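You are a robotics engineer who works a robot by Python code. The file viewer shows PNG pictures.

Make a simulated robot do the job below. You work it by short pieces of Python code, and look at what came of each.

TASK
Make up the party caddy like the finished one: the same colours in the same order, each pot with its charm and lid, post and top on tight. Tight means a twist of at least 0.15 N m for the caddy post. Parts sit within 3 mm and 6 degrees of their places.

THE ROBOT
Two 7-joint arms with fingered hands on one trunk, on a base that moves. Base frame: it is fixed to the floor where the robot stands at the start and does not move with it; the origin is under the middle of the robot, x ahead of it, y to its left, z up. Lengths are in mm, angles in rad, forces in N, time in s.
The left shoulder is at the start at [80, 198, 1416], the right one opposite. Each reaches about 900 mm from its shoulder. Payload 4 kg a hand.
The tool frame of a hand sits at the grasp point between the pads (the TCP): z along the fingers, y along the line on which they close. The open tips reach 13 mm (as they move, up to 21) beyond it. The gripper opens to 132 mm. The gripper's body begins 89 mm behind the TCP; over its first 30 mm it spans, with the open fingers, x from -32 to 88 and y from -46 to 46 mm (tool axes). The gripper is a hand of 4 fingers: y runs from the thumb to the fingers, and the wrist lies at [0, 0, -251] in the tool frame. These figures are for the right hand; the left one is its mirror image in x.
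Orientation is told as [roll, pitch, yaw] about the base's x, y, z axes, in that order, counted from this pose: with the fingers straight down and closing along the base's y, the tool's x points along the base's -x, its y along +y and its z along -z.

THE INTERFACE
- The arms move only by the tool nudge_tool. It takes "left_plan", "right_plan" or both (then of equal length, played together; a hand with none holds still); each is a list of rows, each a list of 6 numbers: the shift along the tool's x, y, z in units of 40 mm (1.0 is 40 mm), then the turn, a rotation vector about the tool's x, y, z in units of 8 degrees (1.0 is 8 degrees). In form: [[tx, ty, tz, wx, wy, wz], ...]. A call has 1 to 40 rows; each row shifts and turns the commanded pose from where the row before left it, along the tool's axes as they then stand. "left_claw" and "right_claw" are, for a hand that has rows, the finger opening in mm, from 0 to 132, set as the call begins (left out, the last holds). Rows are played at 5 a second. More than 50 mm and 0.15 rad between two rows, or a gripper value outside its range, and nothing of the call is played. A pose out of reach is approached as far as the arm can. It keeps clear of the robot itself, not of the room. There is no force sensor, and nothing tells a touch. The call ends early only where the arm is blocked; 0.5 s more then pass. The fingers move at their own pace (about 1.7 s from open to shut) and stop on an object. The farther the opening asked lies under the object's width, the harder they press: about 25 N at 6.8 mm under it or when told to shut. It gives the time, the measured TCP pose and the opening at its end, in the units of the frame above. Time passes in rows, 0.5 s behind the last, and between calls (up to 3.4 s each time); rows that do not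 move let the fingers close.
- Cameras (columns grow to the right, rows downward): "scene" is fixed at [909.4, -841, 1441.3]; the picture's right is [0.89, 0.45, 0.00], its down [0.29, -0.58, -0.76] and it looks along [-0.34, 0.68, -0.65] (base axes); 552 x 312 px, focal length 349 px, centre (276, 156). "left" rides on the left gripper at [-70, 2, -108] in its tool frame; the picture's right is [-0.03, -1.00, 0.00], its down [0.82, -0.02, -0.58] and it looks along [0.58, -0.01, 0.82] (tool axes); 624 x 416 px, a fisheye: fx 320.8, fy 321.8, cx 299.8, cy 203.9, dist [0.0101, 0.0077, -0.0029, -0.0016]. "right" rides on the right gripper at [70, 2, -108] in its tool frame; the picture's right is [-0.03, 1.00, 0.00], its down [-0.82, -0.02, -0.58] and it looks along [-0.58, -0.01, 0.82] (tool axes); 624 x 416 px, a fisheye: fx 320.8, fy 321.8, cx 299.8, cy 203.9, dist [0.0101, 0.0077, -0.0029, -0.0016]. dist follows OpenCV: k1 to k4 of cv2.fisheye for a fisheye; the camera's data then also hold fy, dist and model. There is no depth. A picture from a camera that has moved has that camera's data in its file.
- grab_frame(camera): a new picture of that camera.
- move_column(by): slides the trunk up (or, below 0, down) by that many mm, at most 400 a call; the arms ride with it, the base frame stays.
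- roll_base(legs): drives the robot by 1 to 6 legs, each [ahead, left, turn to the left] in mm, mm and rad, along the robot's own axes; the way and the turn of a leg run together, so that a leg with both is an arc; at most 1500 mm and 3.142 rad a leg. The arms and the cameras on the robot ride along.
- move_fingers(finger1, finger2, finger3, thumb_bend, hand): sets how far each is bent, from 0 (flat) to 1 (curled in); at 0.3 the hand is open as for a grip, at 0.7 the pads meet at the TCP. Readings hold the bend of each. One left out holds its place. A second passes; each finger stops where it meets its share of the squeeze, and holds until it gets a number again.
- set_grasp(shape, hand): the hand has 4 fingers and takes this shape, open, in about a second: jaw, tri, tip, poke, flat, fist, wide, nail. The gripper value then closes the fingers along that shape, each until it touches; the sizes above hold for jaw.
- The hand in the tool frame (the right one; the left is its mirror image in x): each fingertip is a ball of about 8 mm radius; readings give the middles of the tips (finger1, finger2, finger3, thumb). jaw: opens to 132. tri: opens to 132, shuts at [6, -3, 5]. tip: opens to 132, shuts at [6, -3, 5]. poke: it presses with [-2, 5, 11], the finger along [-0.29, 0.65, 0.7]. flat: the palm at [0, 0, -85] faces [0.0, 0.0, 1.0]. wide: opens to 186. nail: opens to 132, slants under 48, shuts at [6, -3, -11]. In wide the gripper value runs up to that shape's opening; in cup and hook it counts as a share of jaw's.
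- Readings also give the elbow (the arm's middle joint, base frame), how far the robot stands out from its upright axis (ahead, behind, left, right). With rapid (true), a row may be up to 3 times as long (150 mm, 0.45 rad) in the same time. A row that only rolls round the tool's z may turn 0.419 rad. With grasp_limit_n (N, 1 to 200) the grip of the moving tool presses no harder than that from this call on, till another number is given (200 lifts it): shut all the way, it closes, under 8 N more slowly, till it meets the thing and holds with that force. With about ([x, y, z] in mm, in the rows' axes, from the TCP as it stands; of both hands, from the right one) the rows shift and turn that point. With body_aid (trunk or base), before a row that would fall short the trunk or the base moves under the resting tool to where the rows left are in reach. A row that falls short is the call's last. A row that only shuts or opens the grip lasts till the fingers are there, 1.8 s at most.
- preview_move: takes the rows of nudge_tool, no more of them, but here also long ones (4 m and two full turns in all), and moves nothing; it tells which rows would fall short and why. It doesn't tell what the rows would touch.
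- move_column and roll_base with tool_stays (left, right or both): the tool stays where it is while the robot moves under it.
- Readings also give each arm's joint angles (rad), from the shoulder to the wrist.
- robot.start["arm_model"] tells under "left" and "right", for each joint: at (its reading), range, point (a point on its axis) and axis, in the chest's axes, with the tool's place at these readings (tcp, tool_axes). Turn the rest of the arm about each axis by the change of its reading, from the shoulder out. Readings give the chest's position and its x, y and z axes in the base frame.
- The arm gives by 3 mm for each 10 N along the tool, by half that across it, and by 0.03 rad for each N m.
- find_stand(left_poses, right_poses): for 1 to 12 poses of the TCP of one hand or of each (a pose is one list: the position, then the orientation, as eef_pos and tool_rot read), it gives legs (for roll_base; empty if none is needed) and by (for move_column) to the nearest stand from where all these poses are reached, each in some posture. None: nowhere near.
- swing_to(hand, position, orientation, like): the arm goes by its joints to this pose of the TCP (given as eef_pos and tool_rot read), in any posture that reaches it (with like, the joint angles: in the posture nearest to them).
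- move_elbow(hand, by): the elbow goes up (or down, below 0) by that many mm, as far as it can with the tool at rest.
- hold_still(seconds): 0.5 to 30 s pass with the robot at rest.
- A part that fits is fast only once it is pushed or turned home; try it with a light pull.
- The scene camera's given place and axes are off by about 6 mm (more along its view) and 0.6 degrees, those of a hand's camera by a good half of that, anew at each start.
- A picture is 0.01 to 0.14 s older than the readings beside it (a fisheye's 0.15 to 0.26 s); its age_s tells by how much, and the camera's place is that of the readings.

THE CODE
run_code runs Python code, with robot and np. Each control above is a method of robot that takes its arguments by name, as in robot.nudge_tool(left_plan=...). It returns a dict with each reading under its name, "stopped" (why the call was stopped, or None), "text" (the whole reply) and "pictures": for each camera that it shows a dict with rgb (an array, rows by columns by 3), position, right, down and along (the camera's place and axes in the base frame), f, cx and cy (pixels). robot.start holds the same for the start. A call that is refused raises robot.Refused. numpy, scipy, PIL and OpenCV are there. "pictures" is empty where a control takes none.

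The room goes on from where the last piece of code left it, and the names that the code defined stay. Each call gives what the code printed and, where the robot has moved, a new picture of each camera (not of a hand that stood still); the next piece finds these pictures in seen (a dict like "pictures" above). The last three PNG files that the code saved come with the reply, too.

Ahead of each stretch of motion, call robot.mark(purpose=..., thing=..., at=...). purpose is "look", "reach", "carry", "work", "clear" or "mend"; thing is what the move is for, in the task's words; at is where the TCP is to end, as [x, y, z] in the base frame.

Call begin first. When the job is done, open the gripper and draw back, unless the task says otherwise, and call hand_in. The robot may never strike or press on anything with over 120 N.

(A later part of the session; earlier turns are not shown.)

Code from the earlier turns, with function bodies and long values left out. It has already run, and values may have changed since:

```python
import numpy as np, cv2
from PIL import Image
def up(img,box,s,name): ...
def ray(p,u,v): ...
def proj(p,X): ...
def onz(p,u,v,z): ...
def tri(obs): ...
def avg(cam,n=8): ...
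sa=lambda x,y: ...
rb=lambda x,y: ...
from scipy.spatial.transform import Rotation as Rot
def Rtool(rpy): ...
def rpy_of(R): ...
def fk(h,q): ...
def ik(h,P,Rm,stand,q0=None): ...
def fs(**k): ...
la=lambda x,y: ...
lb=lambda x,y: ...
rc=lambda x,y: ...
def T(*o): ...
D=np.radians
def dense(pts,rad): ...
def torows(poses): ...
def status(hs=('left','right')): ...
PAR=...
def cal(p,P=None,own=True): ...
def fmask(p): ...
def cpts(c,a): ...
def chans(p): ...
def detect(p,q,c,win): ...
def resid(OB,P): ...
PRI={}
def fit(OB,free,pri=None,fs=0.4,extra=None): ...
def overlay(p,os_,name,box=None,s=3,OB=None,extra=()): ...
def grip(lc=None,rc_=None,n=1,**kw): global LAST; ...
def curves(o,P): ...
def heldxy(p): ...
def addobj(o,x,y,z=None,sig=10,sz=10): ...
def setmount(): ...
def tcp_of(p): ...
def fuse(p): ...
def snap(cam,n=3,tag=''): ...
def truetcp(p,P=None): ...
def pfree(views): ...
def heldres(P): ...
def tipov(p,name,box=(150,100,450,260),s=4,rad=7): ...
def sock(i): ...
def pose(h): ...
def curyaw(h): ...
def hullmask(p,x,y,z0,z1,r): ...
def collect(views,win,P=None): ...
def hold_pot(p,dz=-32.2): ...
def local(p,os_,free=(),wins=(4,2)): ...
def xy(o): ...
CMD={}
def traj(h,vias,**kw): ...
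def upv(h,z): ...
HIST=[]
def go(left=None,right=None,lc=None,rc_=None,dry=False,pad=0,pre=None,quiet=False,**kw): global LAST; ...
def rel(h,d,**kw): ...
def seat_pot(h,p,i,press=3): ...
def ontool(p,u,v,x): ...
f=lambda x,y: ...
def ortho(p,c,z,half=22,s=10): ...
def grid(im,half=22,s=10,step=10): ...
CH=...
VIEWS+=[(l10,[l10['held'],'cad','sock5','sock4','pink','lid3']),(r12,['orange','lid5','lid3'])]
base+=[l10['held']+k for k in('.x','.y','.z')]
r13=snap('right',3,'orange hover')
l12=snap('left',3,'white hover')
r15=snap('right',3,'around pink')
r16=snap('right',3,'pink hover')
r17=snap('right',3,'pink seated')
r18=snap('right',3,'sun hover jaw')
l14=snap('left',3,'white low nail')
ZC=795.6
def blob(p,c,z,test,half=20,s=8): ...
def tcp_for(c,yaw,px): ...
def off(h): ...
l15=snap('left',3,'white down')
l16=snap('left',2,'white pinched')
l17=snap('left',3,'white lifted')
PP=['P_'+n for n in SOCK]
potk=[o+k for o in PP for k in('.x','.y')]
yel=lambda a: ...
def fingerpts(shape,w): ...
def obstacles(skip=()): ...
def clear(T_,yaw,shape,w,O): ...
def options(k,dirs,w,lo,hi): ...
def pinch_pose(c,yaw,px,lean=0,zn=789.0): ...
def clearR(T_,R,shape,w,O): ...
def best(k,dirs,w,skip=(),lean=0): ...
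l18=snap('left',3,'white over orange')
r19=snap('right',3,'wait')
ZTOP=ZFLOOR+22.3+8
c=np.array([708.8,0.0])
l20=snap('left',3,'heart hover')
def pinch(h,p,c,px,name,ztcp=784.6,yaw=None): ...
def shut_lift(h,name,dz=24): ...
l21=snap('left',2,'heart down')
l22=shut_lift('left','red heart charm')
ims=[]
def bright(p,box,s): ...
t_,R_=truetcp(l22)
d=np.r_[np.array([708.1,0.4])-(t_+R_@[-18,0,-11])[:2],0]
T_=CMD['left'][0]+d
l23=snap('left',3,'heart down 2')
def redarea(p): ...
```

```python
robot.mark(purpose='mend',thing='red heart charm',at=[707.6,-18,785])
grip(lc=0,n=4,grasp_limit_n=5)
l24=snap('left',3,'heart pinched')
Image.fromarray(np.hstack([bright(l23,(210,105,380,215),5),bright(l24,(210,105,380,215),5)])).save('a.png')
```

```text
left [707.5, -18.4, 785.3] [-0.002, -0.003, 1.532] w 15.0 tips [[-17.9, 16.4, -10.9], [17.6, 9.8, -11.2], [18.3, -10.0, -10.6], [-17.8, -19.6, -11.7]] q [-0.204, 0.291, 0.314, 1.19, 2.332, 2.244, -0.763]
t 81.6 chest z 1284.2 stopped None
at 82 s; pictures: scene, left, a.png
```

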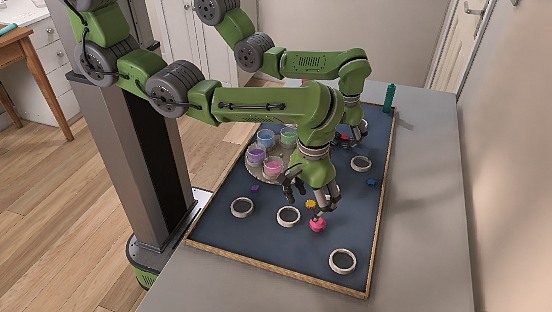

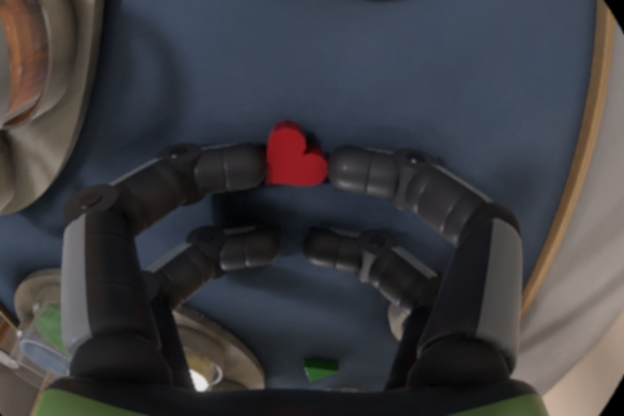

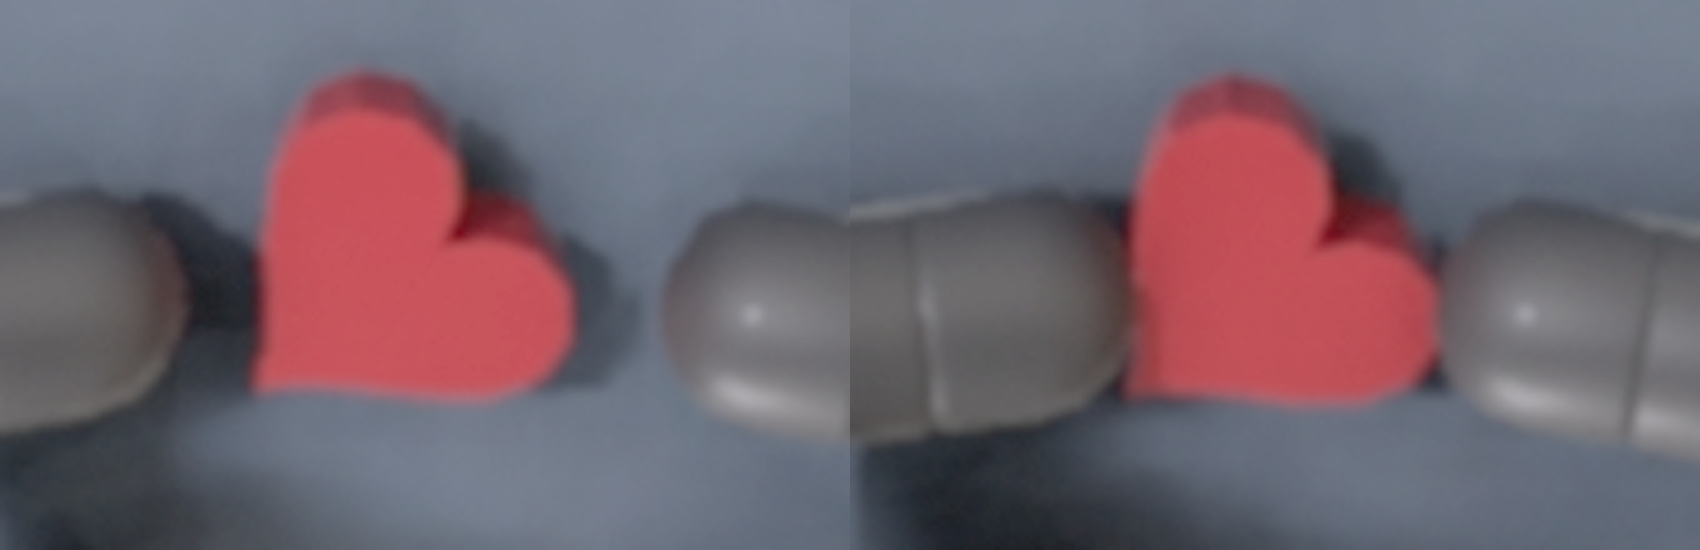

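```python
robot.mark(purpose='carry',thing='red heart charm',at=[707.6,-18,808])
go(left=rel('left',[0,0,24],vmax=7,acc=3))
l25=snap('left',3,'heart lifted')
Image.fromarray(np.hstack([bright(l24,(210,105,380,215),5),bright(l25,(210,105,380,215),5)])).save('a.png')
```

```text
5 rows; err {'left': [0.5, 0.5, 0.2]}
left [707.0, -17.7, 807.3] [-0.002, -0.003, 1.532] w 8.7 tips [[-17.9, 16.4, -10.9], [18.0, 5.5, -10.9], [17.4, -5.6, -11.5], [-18.0, -16.7, -10.6]] q [-0.204, 0.272, 0.375, 1.206, 2.265, 2.346, -0.829]
t 82.9 chest z 1283.4 stopped None
at 83 s; pictures: scene, left, a.png
```

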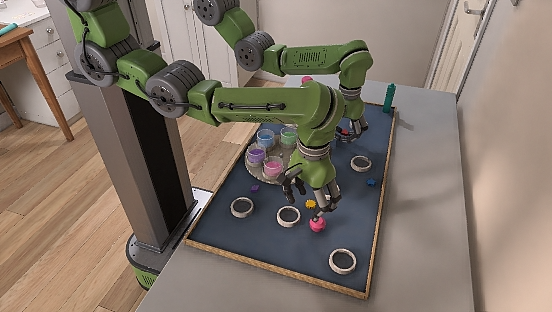

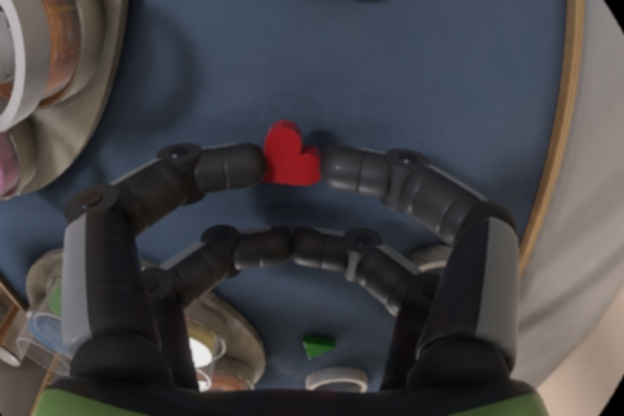

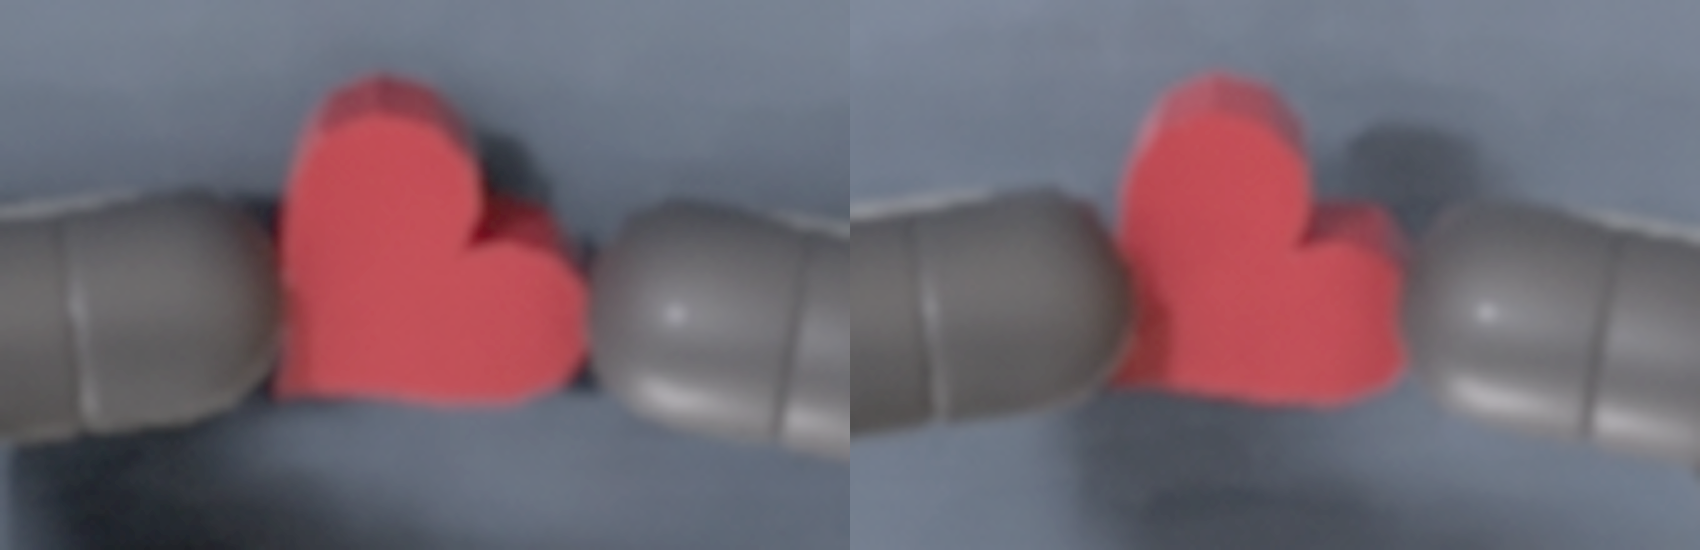

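```python
def over(h,pot,yaw,cxy,z=838.3,zt=862,**kw):
    t=xy('P_'+pot)-(Rtool([0,0,yaw])@[*cxy,0])[:2]
    robot.mark(purpose='carry',thing=kw.pop('thing'),at=[*t,z])
    return traj(h,[upv(h,zt),[*t,zt],[*t,z]],yaw=yaw,rad=[(kw.pop('r0',15),kw.pop('r1',20)),(30,16)],rot=(20,-30),vmax=36,acc=10)
def check_over(h,pot,cxy,objs_):
    p=snap(h,3,'over '+pot);OB=local(p,objs_);t_,R_=truetcp(p);X=t_+R_@[*cxy,-9.6]
    d=xy('P_'+pot)-X[:2];print('tcp',np.round(t_,1),'needs',np.round(d,1))
    overlay(p,PP,'a.png',(140,60,460,320),3,OB,extra=[(*X,13.5)]);return p,d,t_
go(left=over('left','yellow',D(52),(-19.4,1.9),thing='red heart charm'))
p,d,t_=check_over('left','yellow',(-19.4,1.9),['cad','P_yellow','P_green','P_orange','P_pink','lid3','lid4','lid6','ref'])
```

```text
10 rows; err {'left': [1.6, 1.3, -1.2]}
left [623.4, -140.5, 837.1] [0.001, 0.003, 0.909] w 8.6 tips [[-17.9, 16.4, -10.9], [18.2, 6.7, -10.8], [17.4, -5.6, -11.5], [-18.0, -16.7, -10.6]] q [-0.511, -0.009, 0.67, 1.307, 2.089, 2.585, -1.325]
t 85.9 chest z 1283.4 stopped None
n 326 med abs px 0.371
n 355 med abs px 0.336
tcp [ 623.3 -142.9  837.9] needs [-1.5  1.1]
at 86 s; pictures: scene, left, a.png
```

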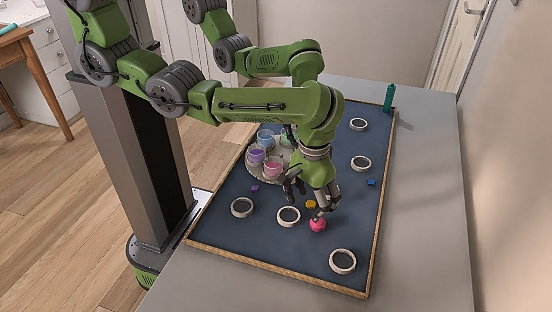

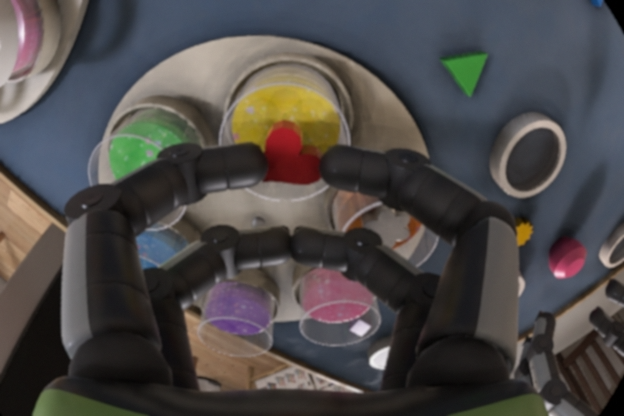

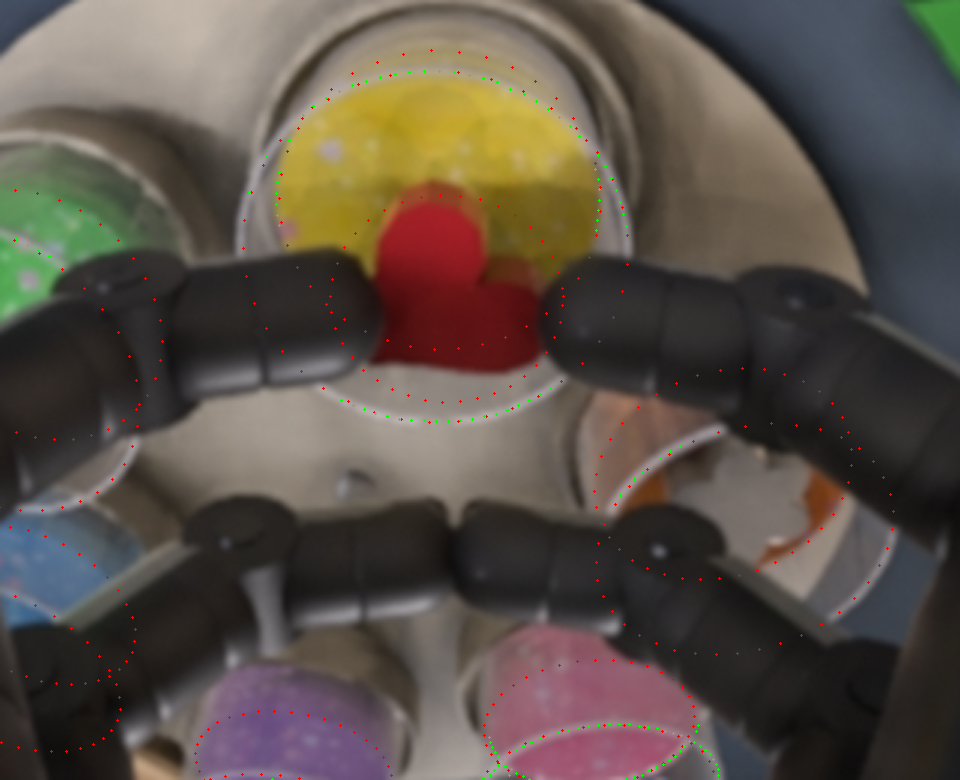

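```python
def drop(h,pot,d,t_,w,objs_,thing,zt=836.6):
    if np.linalg.norm(d)>1.2 or t_[2]>838.3: go(**{h:rel(h,[*d,min(0,zt-t_[2])],vmax=4,acc=4)},quiet=True)
    robot.mark(purpose='clear',thing=thing,at=[float(x) for x in CMD[h][0]])
    grip(**{'lc' if h=='left' else 'rc_':w},n=2)
    p=snap(h,3,'dropped '+pot);OB=local(p,objs_)
    Image.fromarray(grid(ortho(p,xy('P_'+pot),ZTOP,30,10),30,10)).save('a.png');return p
p=drop('left','yellow',d,t_,32,['cad','P_yellow','P_green','P_orange','P_pink','P_purple','lid3','ref'],'red heart charm')
```

```text
left [621.1, -141.1, 836.8] [0.001, 0.003, 0.91] w 32.0 tips [[-18.0, 24.1, -10.5], [18.5, 24.3, -10.4], [17.9, -23.3, -11.0], [-18.7, -23.7, -10.9]] q [-0.511, -0.016, 0.67, 1.314, 2.091, 2.583, -1.323]
t 88.2 chest z 1283.4 stopped None
n 529 med abs px 0.333
n 506 med abs px 0.304
at 88 s; pictures: scene, left, a.png
```

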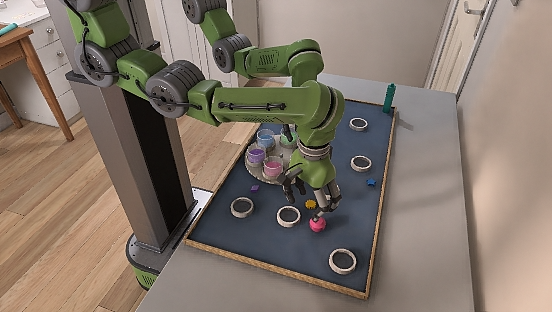

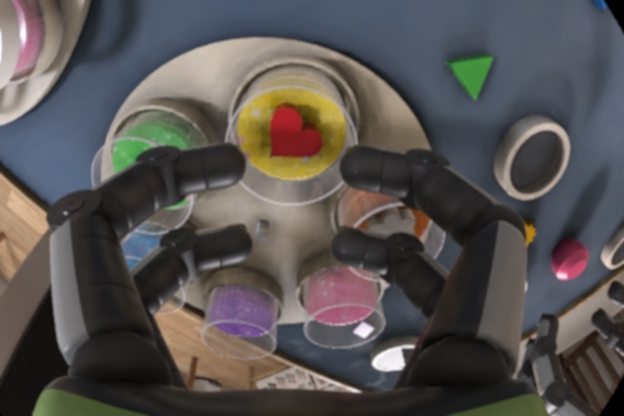

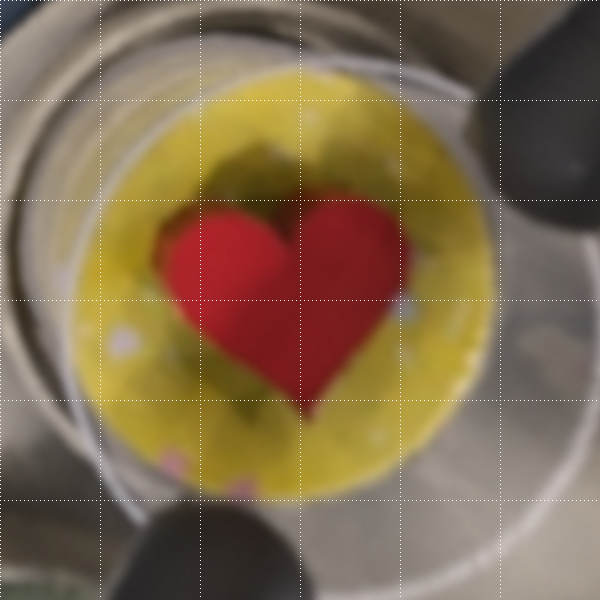

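```python
robot.mark(purpose='reach',thing='yellow sun charm',at=[725,-277,786])
LAST=robot.set_grasp(shape='nail',hand='right')
yw=D(70);t=tcp_for(CH['sun'],yw,18);l=xy('lid4')
go(traj('left',[upv('left',858),[*l,858],[*l,842]],yaw=D(100),rad=[(18,40),(40,16)],rot=(20,-10),vmax=38,acc=11),
   traj('right',[[*t,850],[*t,812]],yaw=yw,rad=[(40,22)],vmax=20,acc=8)+('late',),rc_=35)
robot.mark(purpose='reach',thing='lid',at=[*l,801.5])
LAST=robot.set_grasp(shape='jaw',hand='left')
l26=snap('left',3,'lid4 hover');r20=snap('right',3,'sun hover')
OB=local(l26,['lid4','lid6','lid3','cad']);print(np.round(truetcp(l26)[0],1),l)
OB=local(r20,['lid2','lid3','lid5','lid1','cad']);t_,R_=truetcp(r20);print('pinch',np.round(t_+R_@[18,0,-11],1),LAST['right_fingertips'])
Image.fromarray(np.hstack([grid(ortho(r20,CH['sun'],ZC,20,12),20,12,5),grid(ortho(l26,CH['star'],ZC,20,12),20,12,5)])).save('a.png')
```

```text
10 rows; err {'left': [1.1, 2.0, -0.5], 'right': [-0.5, 0.1, 0.0]}
left [788.1, -89.9, 841.5] [0.006, -0.002, 1.743] w 32.3 tips [[-18.0, 24.1, -10.5], [18.5, 24.3, -10.4], [17.9, -23.3, -11.0], [-18.7, -23.7, -10.9]] q [-0.319, 0.726, 0.143, 0.876, 2.381, 2.173, -0.391]
right [724.4, -276.9, 812.0] [0.003, -0.004, 1.225] w 34.2 tips [[18.1, 24.7, -10.8], [-18.2, 25.1, -10.9], [-17.8, -25.4, -10.7], [18.1, -24.7, -10.2]] q [-0.087, -0.065, 1.052, 0.737, 2.407, 2.136, -0.182]
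t 91.6 chest z 1283.4 stopped None
n 190 med abs px 0.202
n 194 med abs px 0.181
[788.4 -91.  841. ] [786.99666529 -91.85818273]
n 154 med abs px 0.352
n 151 med abs px 0.356
pinch [ 718.5 -293.   823.6] [[18.1, 24.7, -10.8], [-18.2, 25.1, -10.9], [-17.8, -25.4, -10.7], [18.1, -24.7, -10.2]]
at 93 s; pictures: scene, right, left, a.png
```

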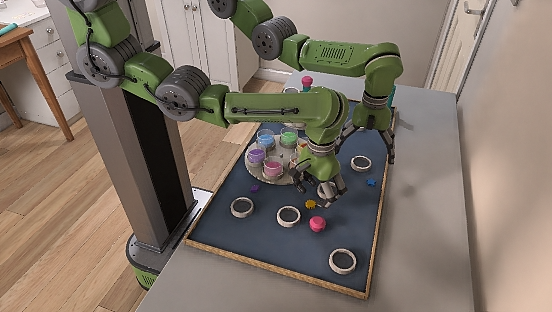

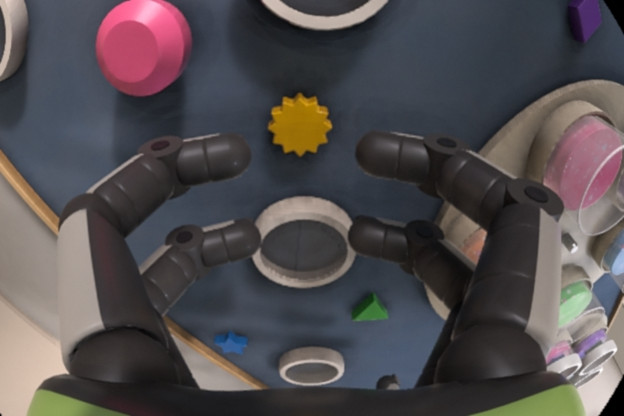

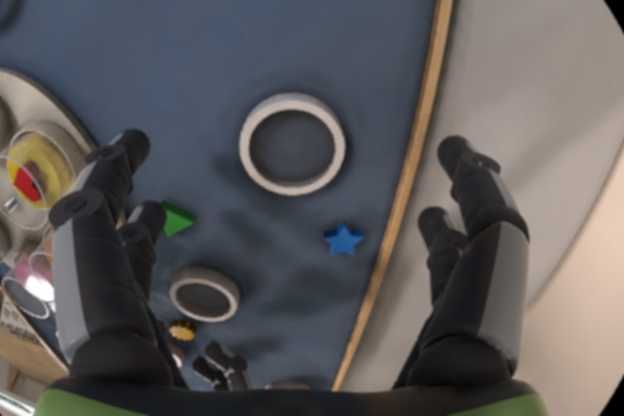

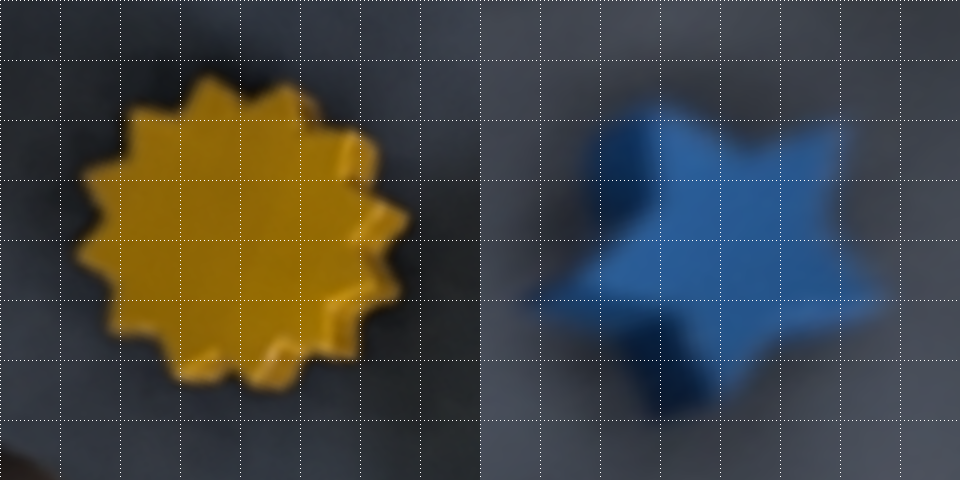

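```python
VIEWS+=[(r13,['cad','lid3','pink','P_purple','P_blue','sock3']),(r15,['lid3','lid4','cad','ref','pink']),(r16,['cad','lid1','lid3','P_purple','P_blue','P_green']),(r17,['cad','lid1','lid3','P_purple','P_blue','P_green']),
(r18,['lid2','cad','P_orange','P_yellow']),(r19,['lid1','lid2','lid3','lid4','lid5']),(r20,['lid2','lid3','lid4','P_pink']),(l12,['lid6','lid4']),(l18,['cad','P_yellow','P_purple','lid4','lid2']),(p,['cad','P_yellow','P_pink','P_purple','lid3']),(l26,['lid4','lid3'])]
base2=base+potk+[o+'.z' for o in PP]
# speed: group parameters by sparsity
def fit(OB,free,pri=None,fs=0.4,extra=None,it=8):
    x=np.array([PAR.setdefault(k,0.) for k in free]);pri=PRI if pri is None else pri
    class Tr(dict):
        def __getitem__(s,k): s.used.add(k);return dict.__getitem__(s,k)
        def get(s,k,d=None): s.used.add(k);return dict.get(s,k,d)
    dep={k:[] for k in free}
    for j,ob in enumerate(OB):
        P=Tr(PAR);P.used=set();resid([ob],P)
        for k in P.used:
            if k in dep: dep[k].append(j)
    ofs=np.r_[0,np.cumsum([len(ob[3]) for ob in OB])]
    for _ in range(it):
        E=resid(OB,PAR);e=np.concatenate(E);ex=np.array(extra(PAR)) if extra else np.zeros(0)
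        J=np.zeros((len(e),len(free)));Jx=np.zeros((len(ex),len(free)))
        for i,k in enumerate(free):
            P=dict(PAR);P[k]+=1e-3
            for j,r_ in zip(dep[k],resid([OB[j] for j in dep[k]],P)): J[ofs[j]:ofs[j+1],i]=(r_-E[j])/1e-3
            if extra: Jx[:,i]=(np.array(extra(P))-ex)/1e-3
        x=np.array([PAR[k] for k in free]);pw=np.array([1/pri[k][1]**2 if k in pri else 1e-6 for k in free]);pm=np.array([pri[k][0] if k in pri else PAR[k] for k in free])
        dx=np.zeros(len(free))
        for _2 in range(8):
            w=0.25/fs**2/(1+((e+J@dx)/fs)**2);A=J.T@(J*w[:,None])+Jx.T@Jx+np.diag(pw)
            dx=-np.linalg.solve(A,J.T@(w*e)+Jx.T@ex+pw*(x-pm))
        PAR.update(zip(free,map(float,x+dx)))
        if np.abs(dx).max()<.03: break
    e=np.concatenate(resid(OB,PAR))
    if len(free)>40: print('n',len(e),'med abs px',round(float(np.median(abs(e))),3))
    return dict(zip(free,np.sqrt(np.diag(np.linalg.inv(A)))))
old=dict(PAR)
for w in(2.5,2): OB=collect(VIEWS,w);sg=fit(OB,base2+pfree(VIEWS),fs=0.4)
print({k:(round(PAR[k],1),round(PAR[k]-old[k],1)) for k in base2})
Image.fromarray(np.vstack([tipov(r20,None,(150,110,450,280)),tipov(l14,None,(150,110,450,280))])).save('a.png')
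```

```text
n 12669 med abs px 0.159
n 12748 med abs px 0.159
{'zt': (787.4, -0.3), 'lidRo': (27.3, 0.0), 'lidRi': (22.4, 0.0), 'lidH': (11.6, 0.1), 'plR': (104.9, 0.4), 'plH': (8.6, -0.6), 'sR': (70.1, -0.1), 'sphi': (97.9, 0.0), 'sr': (28.6, 0.2), 'sz': (809.6, 0.1), 'potR': (24.6, 0.0), 'potH': (40.3, 0.2), 'fillR': (23.2, 0.0), 'fillH': (22.4, 0.0), 'cad.x': (577.4, 0.6), 'cad.y': (-168.2, 0.2), 'ref.x': (542.6, 0.1), 'ref.y': (84.7, -0.2), 'rphi': (97.8, 0.1), 'rz': (838.4, -0.3), 'bias.left': (0.2, -0.0), 'bias.right': (0.2, -0.0), 'bias.scene': (0.1, -0.0), 'lid1.x': (573.8, 0.6), 'lid1.y': (-378.1, -0.1), 'lid2.x': (687.4, 0.5), 'lid2.y': (-353.0, 0.1), 'purple.x': (677.1, 0.7), 'purple.y': (-436.7, -0.1), 'lid3.x': (742.0, 0.1), 'lid3.y': (-230.3, -0.0), 'lid5.x': (841.2, -0.0), 'lid5.y': (-411.2, 0.3), 'lid4.x': (787.2, 0.2), 'lid4.y': (-91.9, -0.0), 'lid6.x': (725.8, 0.2), 'lid6.y': (88.5, -0.1), 'blue.x': (753.6, 0.5), 'blue.y': (-434.7, 0.2), 'orange.x': (826.3, 0.3), 'orange.y': (-319.1, 0.1), 'green.x': (691.5, 0.0), 'green.y': (182.0, -0.0), 'pink.x': (710.2, 0.2), 'pink.y': (-90.6, -0.0), 'yellow.x': (800.0, 0.2), 'yellow.y': (-6.9, 0.2), 'left.0': (1.9, 0.0), 'left.1': (0.0, -0.1), 'left.2': (-1.0, 0.3), 'left.3': (6.2, -0.1), 'left.4': (6.7, 1.1), 'left.5': (-1.6, -1.5), 'right.0': (-1.5, 0.1), 'right.1': (2.2, 1.2), 'right.2': (3.8, 0.3), 'right.3': (-2.6, 3.1), 'right.4': (-0.1, -0.1), 'right.5': (-0.3, -2.2), 'scene.0': (-5.5, 0.1), 'scene.1': (-0.3, 0.9), 'scene.2': (-4.4, 0.9), 'scene.3': (-0.6, 0.5), 'scene.4': (0.2, 0.2), 'scene.5': (3.9, -0.8), 'hpur.x': (677.4, 0.7), 'hpur.y': (-436.3, -0.3), 'hgrn.x': (690.4, 0.0), 'hgrn.y': (184.1, 0.0), 'P_15.x': (522.6, 0.5), 'P_15.y': (-212.0, -0.5), 'P_15.z': (820.9, -0.3), 'P_16.x': (681.0, 0.1), 'P_16.y':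 (-4.1, -0.1), 'P_16.z': (853.6, -0.6), 'P_19.x': (566.7, 0.2), 'P_19.y': (-100.6, -0.3), 'P_19.z': (822.0, -0.4), 'P_22.x': (510.8, 0.3), 'P_22.y': (-142.8, 0.4), 'P_22.z': (824.4, -0.3), 'P_25.x': (634.9, 0.2), 'P_25.y': (-124.8, -0.2), 'P_25.z': (822.1, -0.6), 'P_green.x': (567.8, 0.1), 'P_green.y': (-99.3, -0.1), 'P_blue.x': (512.7, 0.2), 'P_blue.y': (-141.2, -0.1), 'P_purple.x': (521.9, 0.3), 'P_purple.y': (-212.1, -0.2), 'P_pink.x': (587.3, 0.9), 'P_pink.y': (-238.5, -0.6), 'P_orange.x': (642.3, 0.3), 'P_orange.y': (-193.7, 0.4), 'P_yellow.x': (631.8, -0.5), 'P_yellow.y': (-125.1, 0.3), 'P_green.z': (795.4, -0.1), 'P_blue.z': (795.4, -0.1), 'P_purple.z': (795.6, 0.1), 'P_pink.z': (795.5, -0.0), 'P_orange.z': (795.7, 0.2), 'P_yellow.z': (795.6, 0.1)}
at 93 s; pictures: a.png
```

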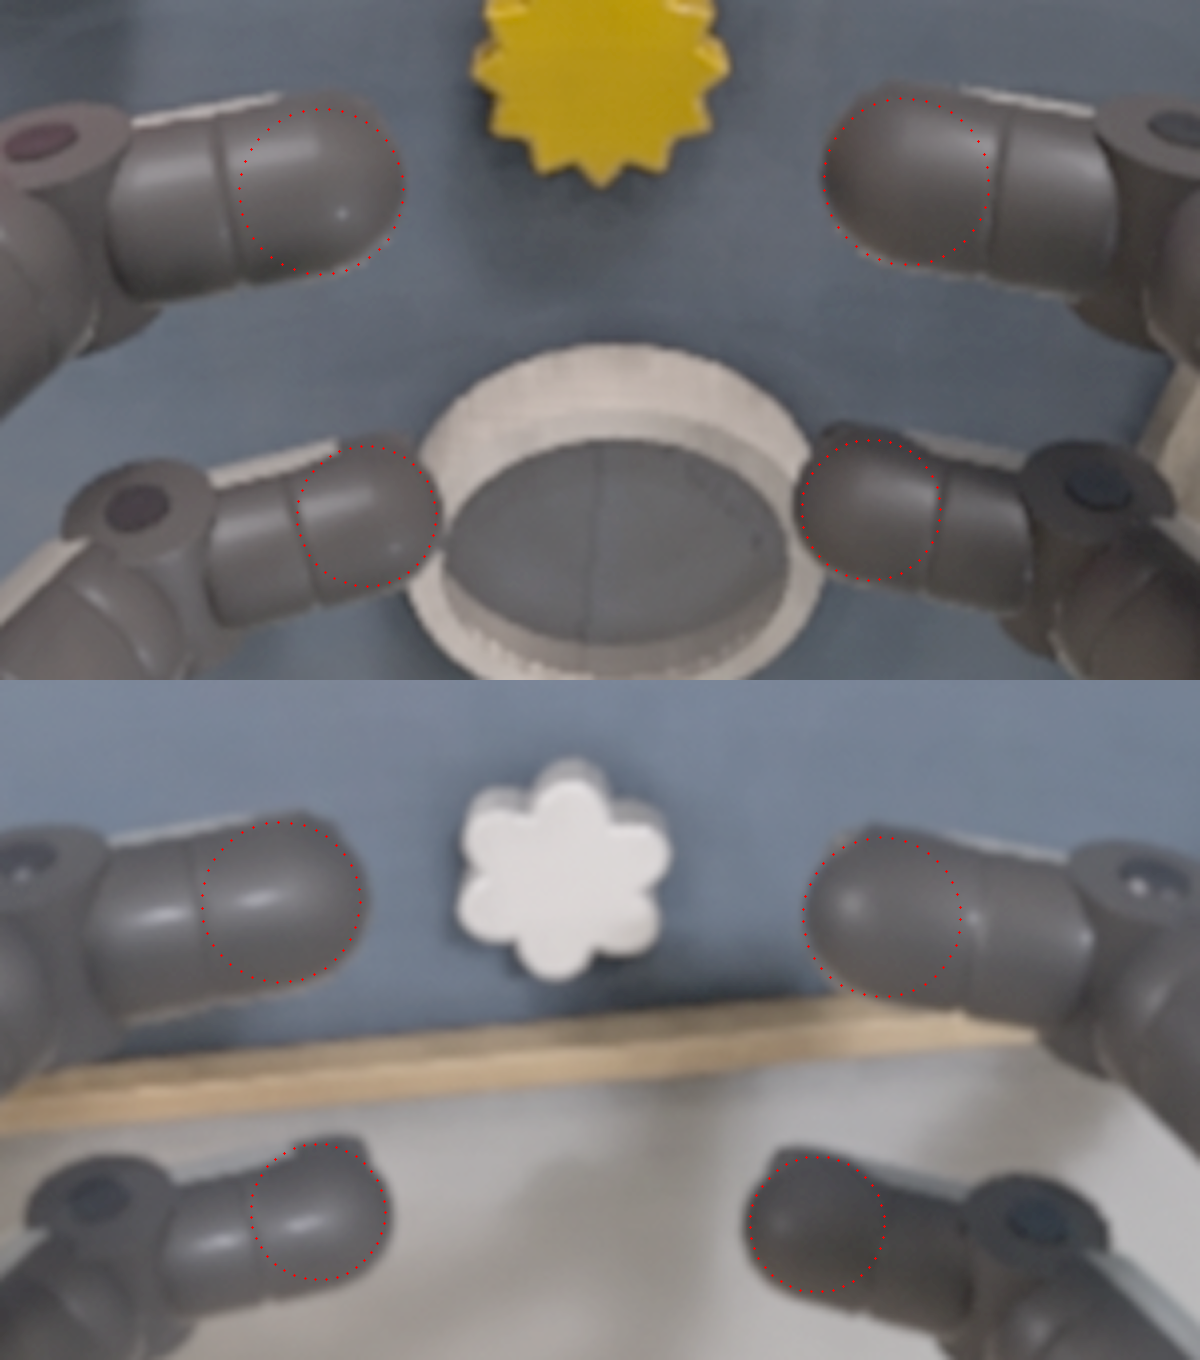

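```python
def pinch_traj(h,p,c,px,ztcp=783.4,yaw=None):
    t_,R_=truetcp(p);y0=CMD[h][1][2];y1=y0 if yaw is None else yaw
    R1=Rot.from_euler('z',y1-y0).as_matrix()@R_
    d=np.r_[np.array(c)-(t_+R1@[px,0,-11])[:2],ztcp-t_[2]];T_=CMD[h][0]+d;print(h,'shift',np.round(d,1))
    return traj(h,[[T_[0],T_[1],CMD[h][0][2]-5],T_],yaw=y1,rad=4,vmax=8,acc=5,vend=(5,3.5),rot=(0,.4))
def down_to(h,p,c,z,vmax=12,**kw):
    t_,R_=truetcp(p);d=np.r_[np.array(c)-t_[:2],z-t_[2]];T_=CMD[h][0]+d;print(h,'shift',np.round(d,1))
    return traj(h,[[T_[0],T_[1],CMD[h][0][2]-8],T_],rad=6,vmax=vmax,acc=5,vend=(6,4),**kw)
X,im=blob(r20,CH['sun'],ZC,lambda a:(a[...,0]-a[...,2]>70));print(X.mean(0),X.max(0),X.min(0))
c=np.array([X[:,0].max()-13.2,X[:,1].max()-13.2]);print(c)
robot.mark(purpose='reach',thing='yellow sun charm and lid',at=[725,-277,785])
go(down_to('left',l26,xy('lid4'),801.5),pinch_traj('right',r20,c,18),lc=60,pre={'left':2})
r21=snap('right',3,'sun down');l27=snap('left',3,'around lid4')
OB=local(l27,['lid4','lid3']);print(np.round(truetcp(l27)[0],1),np.round(r21['t'],1))
Image.fromarray(np.vstack([tipov(r21,None,(150,110,450,230)),tipov(l27,None,(150,100,450,280))])).save('a.png')
```

```text
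[ 719.2886043  -294.04756922] [ 732.0125 -280.7125] [ 706.8875 -307.4625]
[ 718.8125 -293.9125]
left shift [ -1.2  -1.  -39.5]
right shift [  0.3  -0.5 -28.5]
8 rows; err {'left': [0.9, -0.1, -1.4], 'right': [-0.7, 1.2, 3.3]}
left [786.7, -93.0, 801.1] [0.004, 0.0, 1.743] w 55.6 tips [[-17.4, 34.8, 5.5], [18.1, 33.9, 5.4], [17.3, -33.9, 4.7], [-19.1, -37.1, 4.2]] q [-0.321, 0.754, 0.059, 0.82, 2.48, 2.0, -0.293]
right [724.5, -276.3, 786.8] [0.001, -0.005, 1.225] w 34.3 tips [[18.1, 24.7, -10.8], [-18.2, 25.1, -10.9], [-17.8, -25.4, -10.7], [19.4, -25.1, -10.3]] q [-0.087, -0.042, 0.97, 0.74, 2.456, 2.049, -0.133]
t 94.7 chest z 1283.5 stopped None
[787.1 -92.  802.1] [ 724.2 -276.3  786.9]
at 95 s; pictures: scene, right, left, a.png
```

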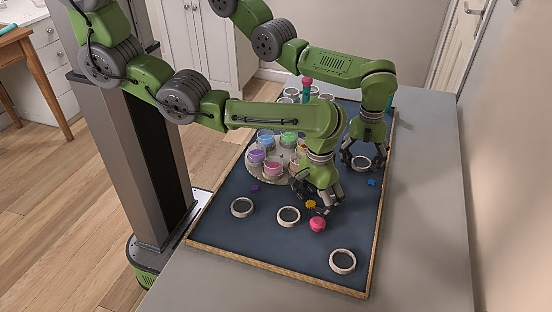

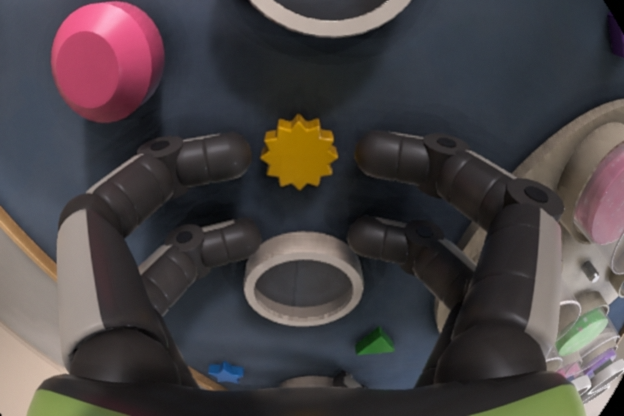

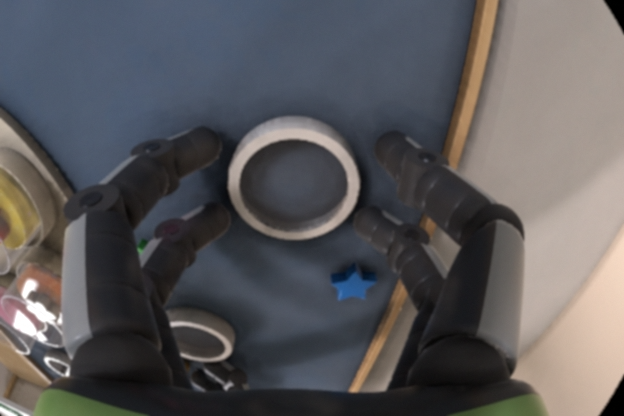

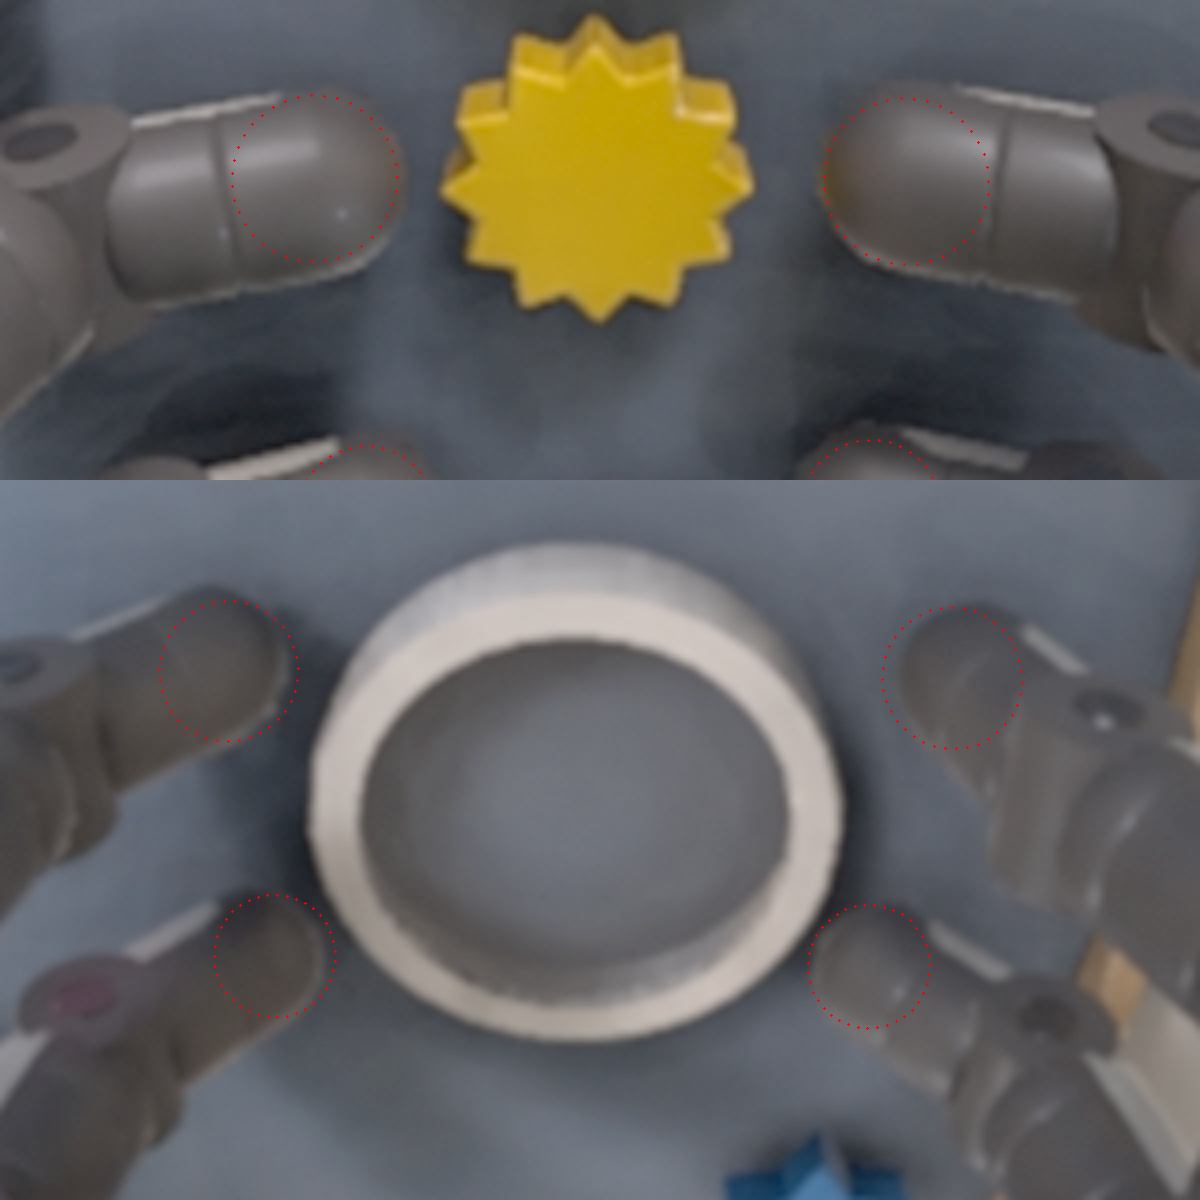

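```python
OB=local(r21,['lid2','lid3','cad','P_pink']);print(np.round(truetcp(r21)[0],1),np.round(rpy_of(truetcp(r21)[1]),4),CMD['right'],np.round(truetcp(r20)[0],1),[len(o[3]) for o in OB])
for h,e,m,rr in HIST[-14:]: print(h,np.round(e[0],1),np.round(m-e[0],1))
Image.fromarray(np.vstack([bright(r20,(130,120,480,290),4),bright(r21,(130,120,480,290),4)])).save('a.png')
```

```text
[ 724.2 -276.4  785.6] [-3.0000e-04 -3.8000e-03  1.2263e+00] (array([ 725.17384359, -277.45527068,  783.45109362]), array([0.        , 0.        , 1.22173048])) [ 724.6 -276.5  811.9] [25, 51, 19, 38, 17, 8]
left [782.2 104.5 816.3] [-1.2  0.5 -0.2]
left [ 631.  -179.9  838.5] [ 0.3 -0.9 -1.4]
right [ 735. -350.  860.] [-1.2  0.3  0.7]
left [708.2 -18.  803. ] [ 1.5  0.6 -0.7]
left [706.2 -19.8 785.3] [ 0.4 -0.9 -0.4]
left [706.2 -19.8 809.3] [ 0.9 -0.5 -0.5]
left [706.5 -18.2 783.1] [ 1.1 -0.1  2.7]
left [706.5 -18.2 807.1] [0.5 0.5 0.2]
left [ 621.8 -141.8  838.3] [ 1.6  1.3 -1.2]
left [ 620.4 -140.7  837. ] [ 0.6 -0.8  0.1]
left [787.  -91.9 842. ] [ 1.1  2.  -0.5]
right [ 724.9 -277.   812. ] [-0.5  0.1  0. ]
left [785.8 -92.9 802.5] [ 0.9 -0.1 -1.4]
right [ 725.2 -277.5  783.5] [-0.7  1.2  3.3]
at 95 s; pictures: a.png
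```

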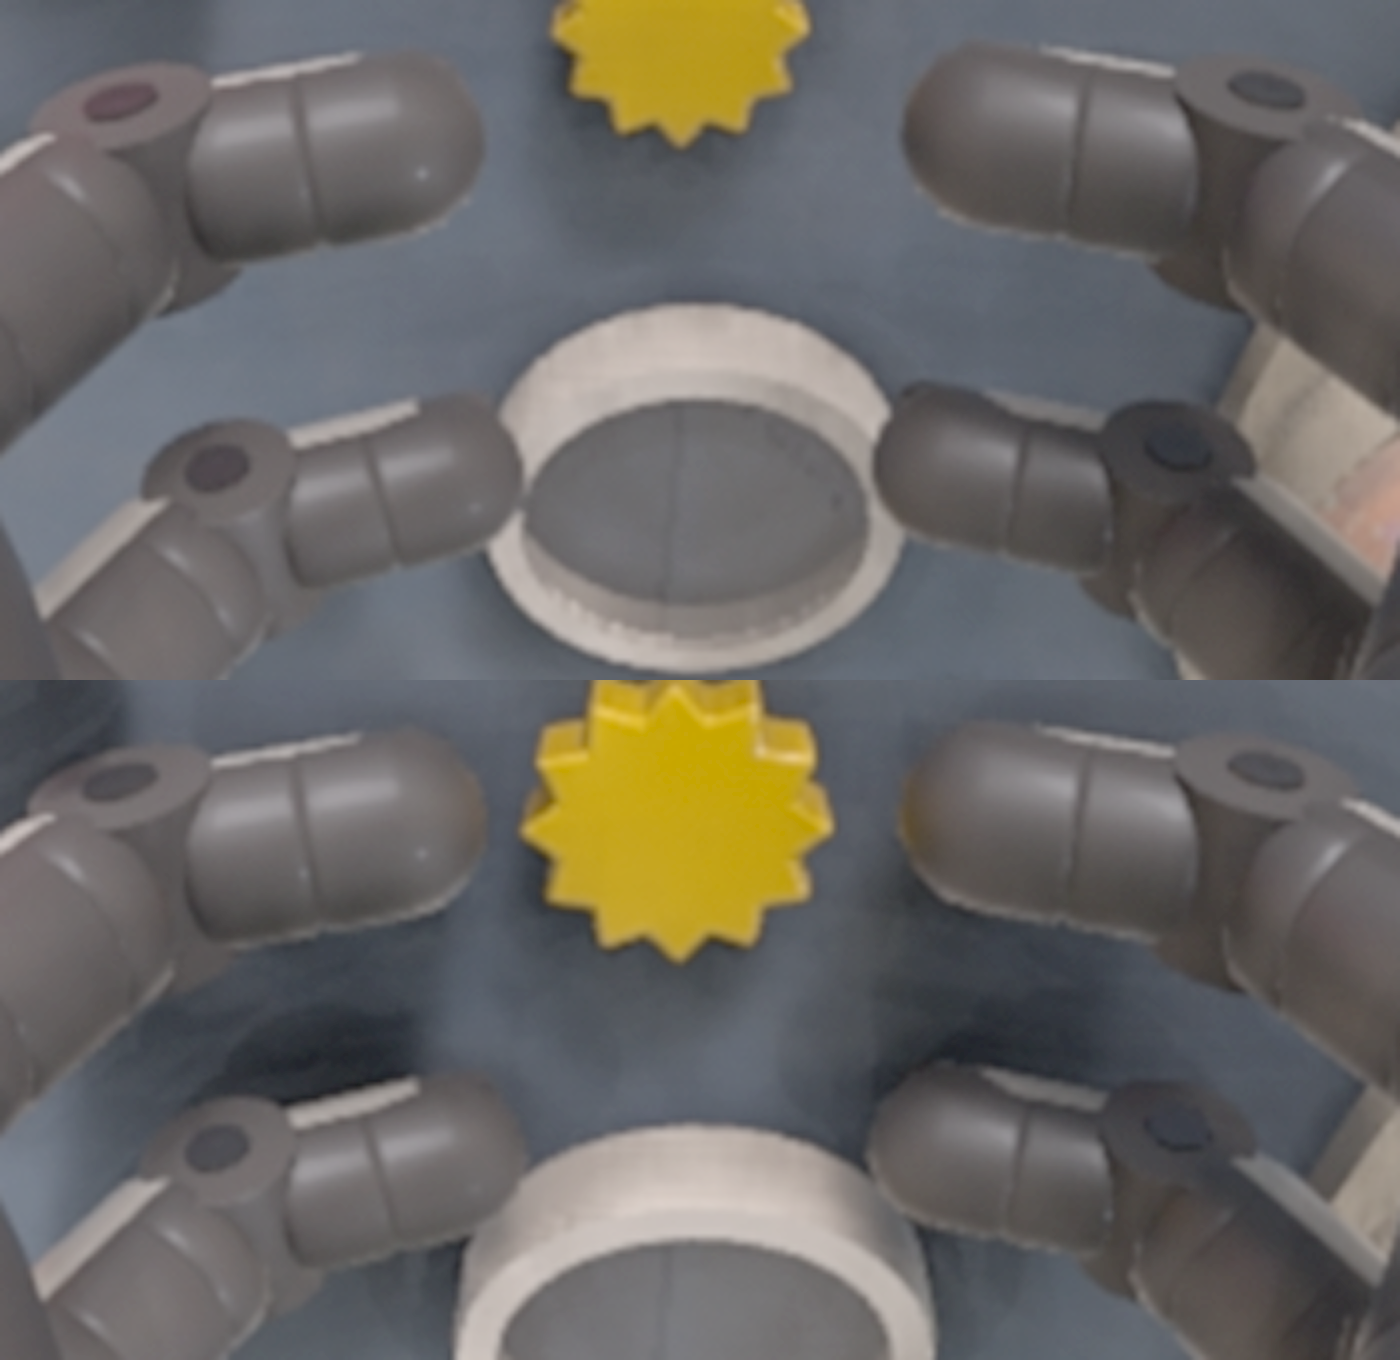

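```python
robot.mark(purpose='reach',thing='lid',at=[787,-92,802])
grip(lc=0,grasp_limit_n=25)
robot.mark(purpose='reach',thing='yellow sun charm',at=[724,-276,785.5])
grip(rc_=19,n=5,grasp_limit_n=6)
r22=snap('right',3,'sun pinched');l28=snap('left',3,'lid4 held');status(['left'])
Image.fromarray(np.vstack([bright(r22,(130,100,480,290),4),bright(l28,(130,100,480,290),4)])).save('a.png')
```

```text
left [786.4, -92.9, 801.0] [0.006, -0.002, 1.743] w 40.2 tips [[-17.3, 25.6, 5.8], [17.8, 27.0, 3.6], [18.3, -26.6, 3.7], [-18.8, -25.3, 5.4]] q [-0.321, 0.756, 0.058, 0.819, 2.478, 2.002, -0.293]
t 96.0 chest z 1283.4 stopped None
right [724.3, -276.2, 784.4] [0.001, -0.004, 1.225] w 20.6 tips [[18.7, 17.7, -10.5], [-17.6, 14.6, -13.0], [-16.2, -15.2, -13.1], [19.2, -19.9, -11.7]] q [-0.087, -0.04, 0.969, 0.738, 2.456, 2.047, -0.131]
t 97.5 chest z 1283.5 stopped None
left [786.0, -91.3, 803.1] [0.003, 0.0, 1.743] w 39.3 tips [[-18.1, 24.8, 4.2], [17.9, 26.2, 4.0], [17.6, -26.4, 3.6], [-20.3, -24.5, 3.6]] q [-0.319, 0.757, 0.059, 0.817, 2.478, 2.005, -0.295]
t 97.5 chest z 1283.5 stopped None
at 97 s; pictures: scene, right, left, a.png
```

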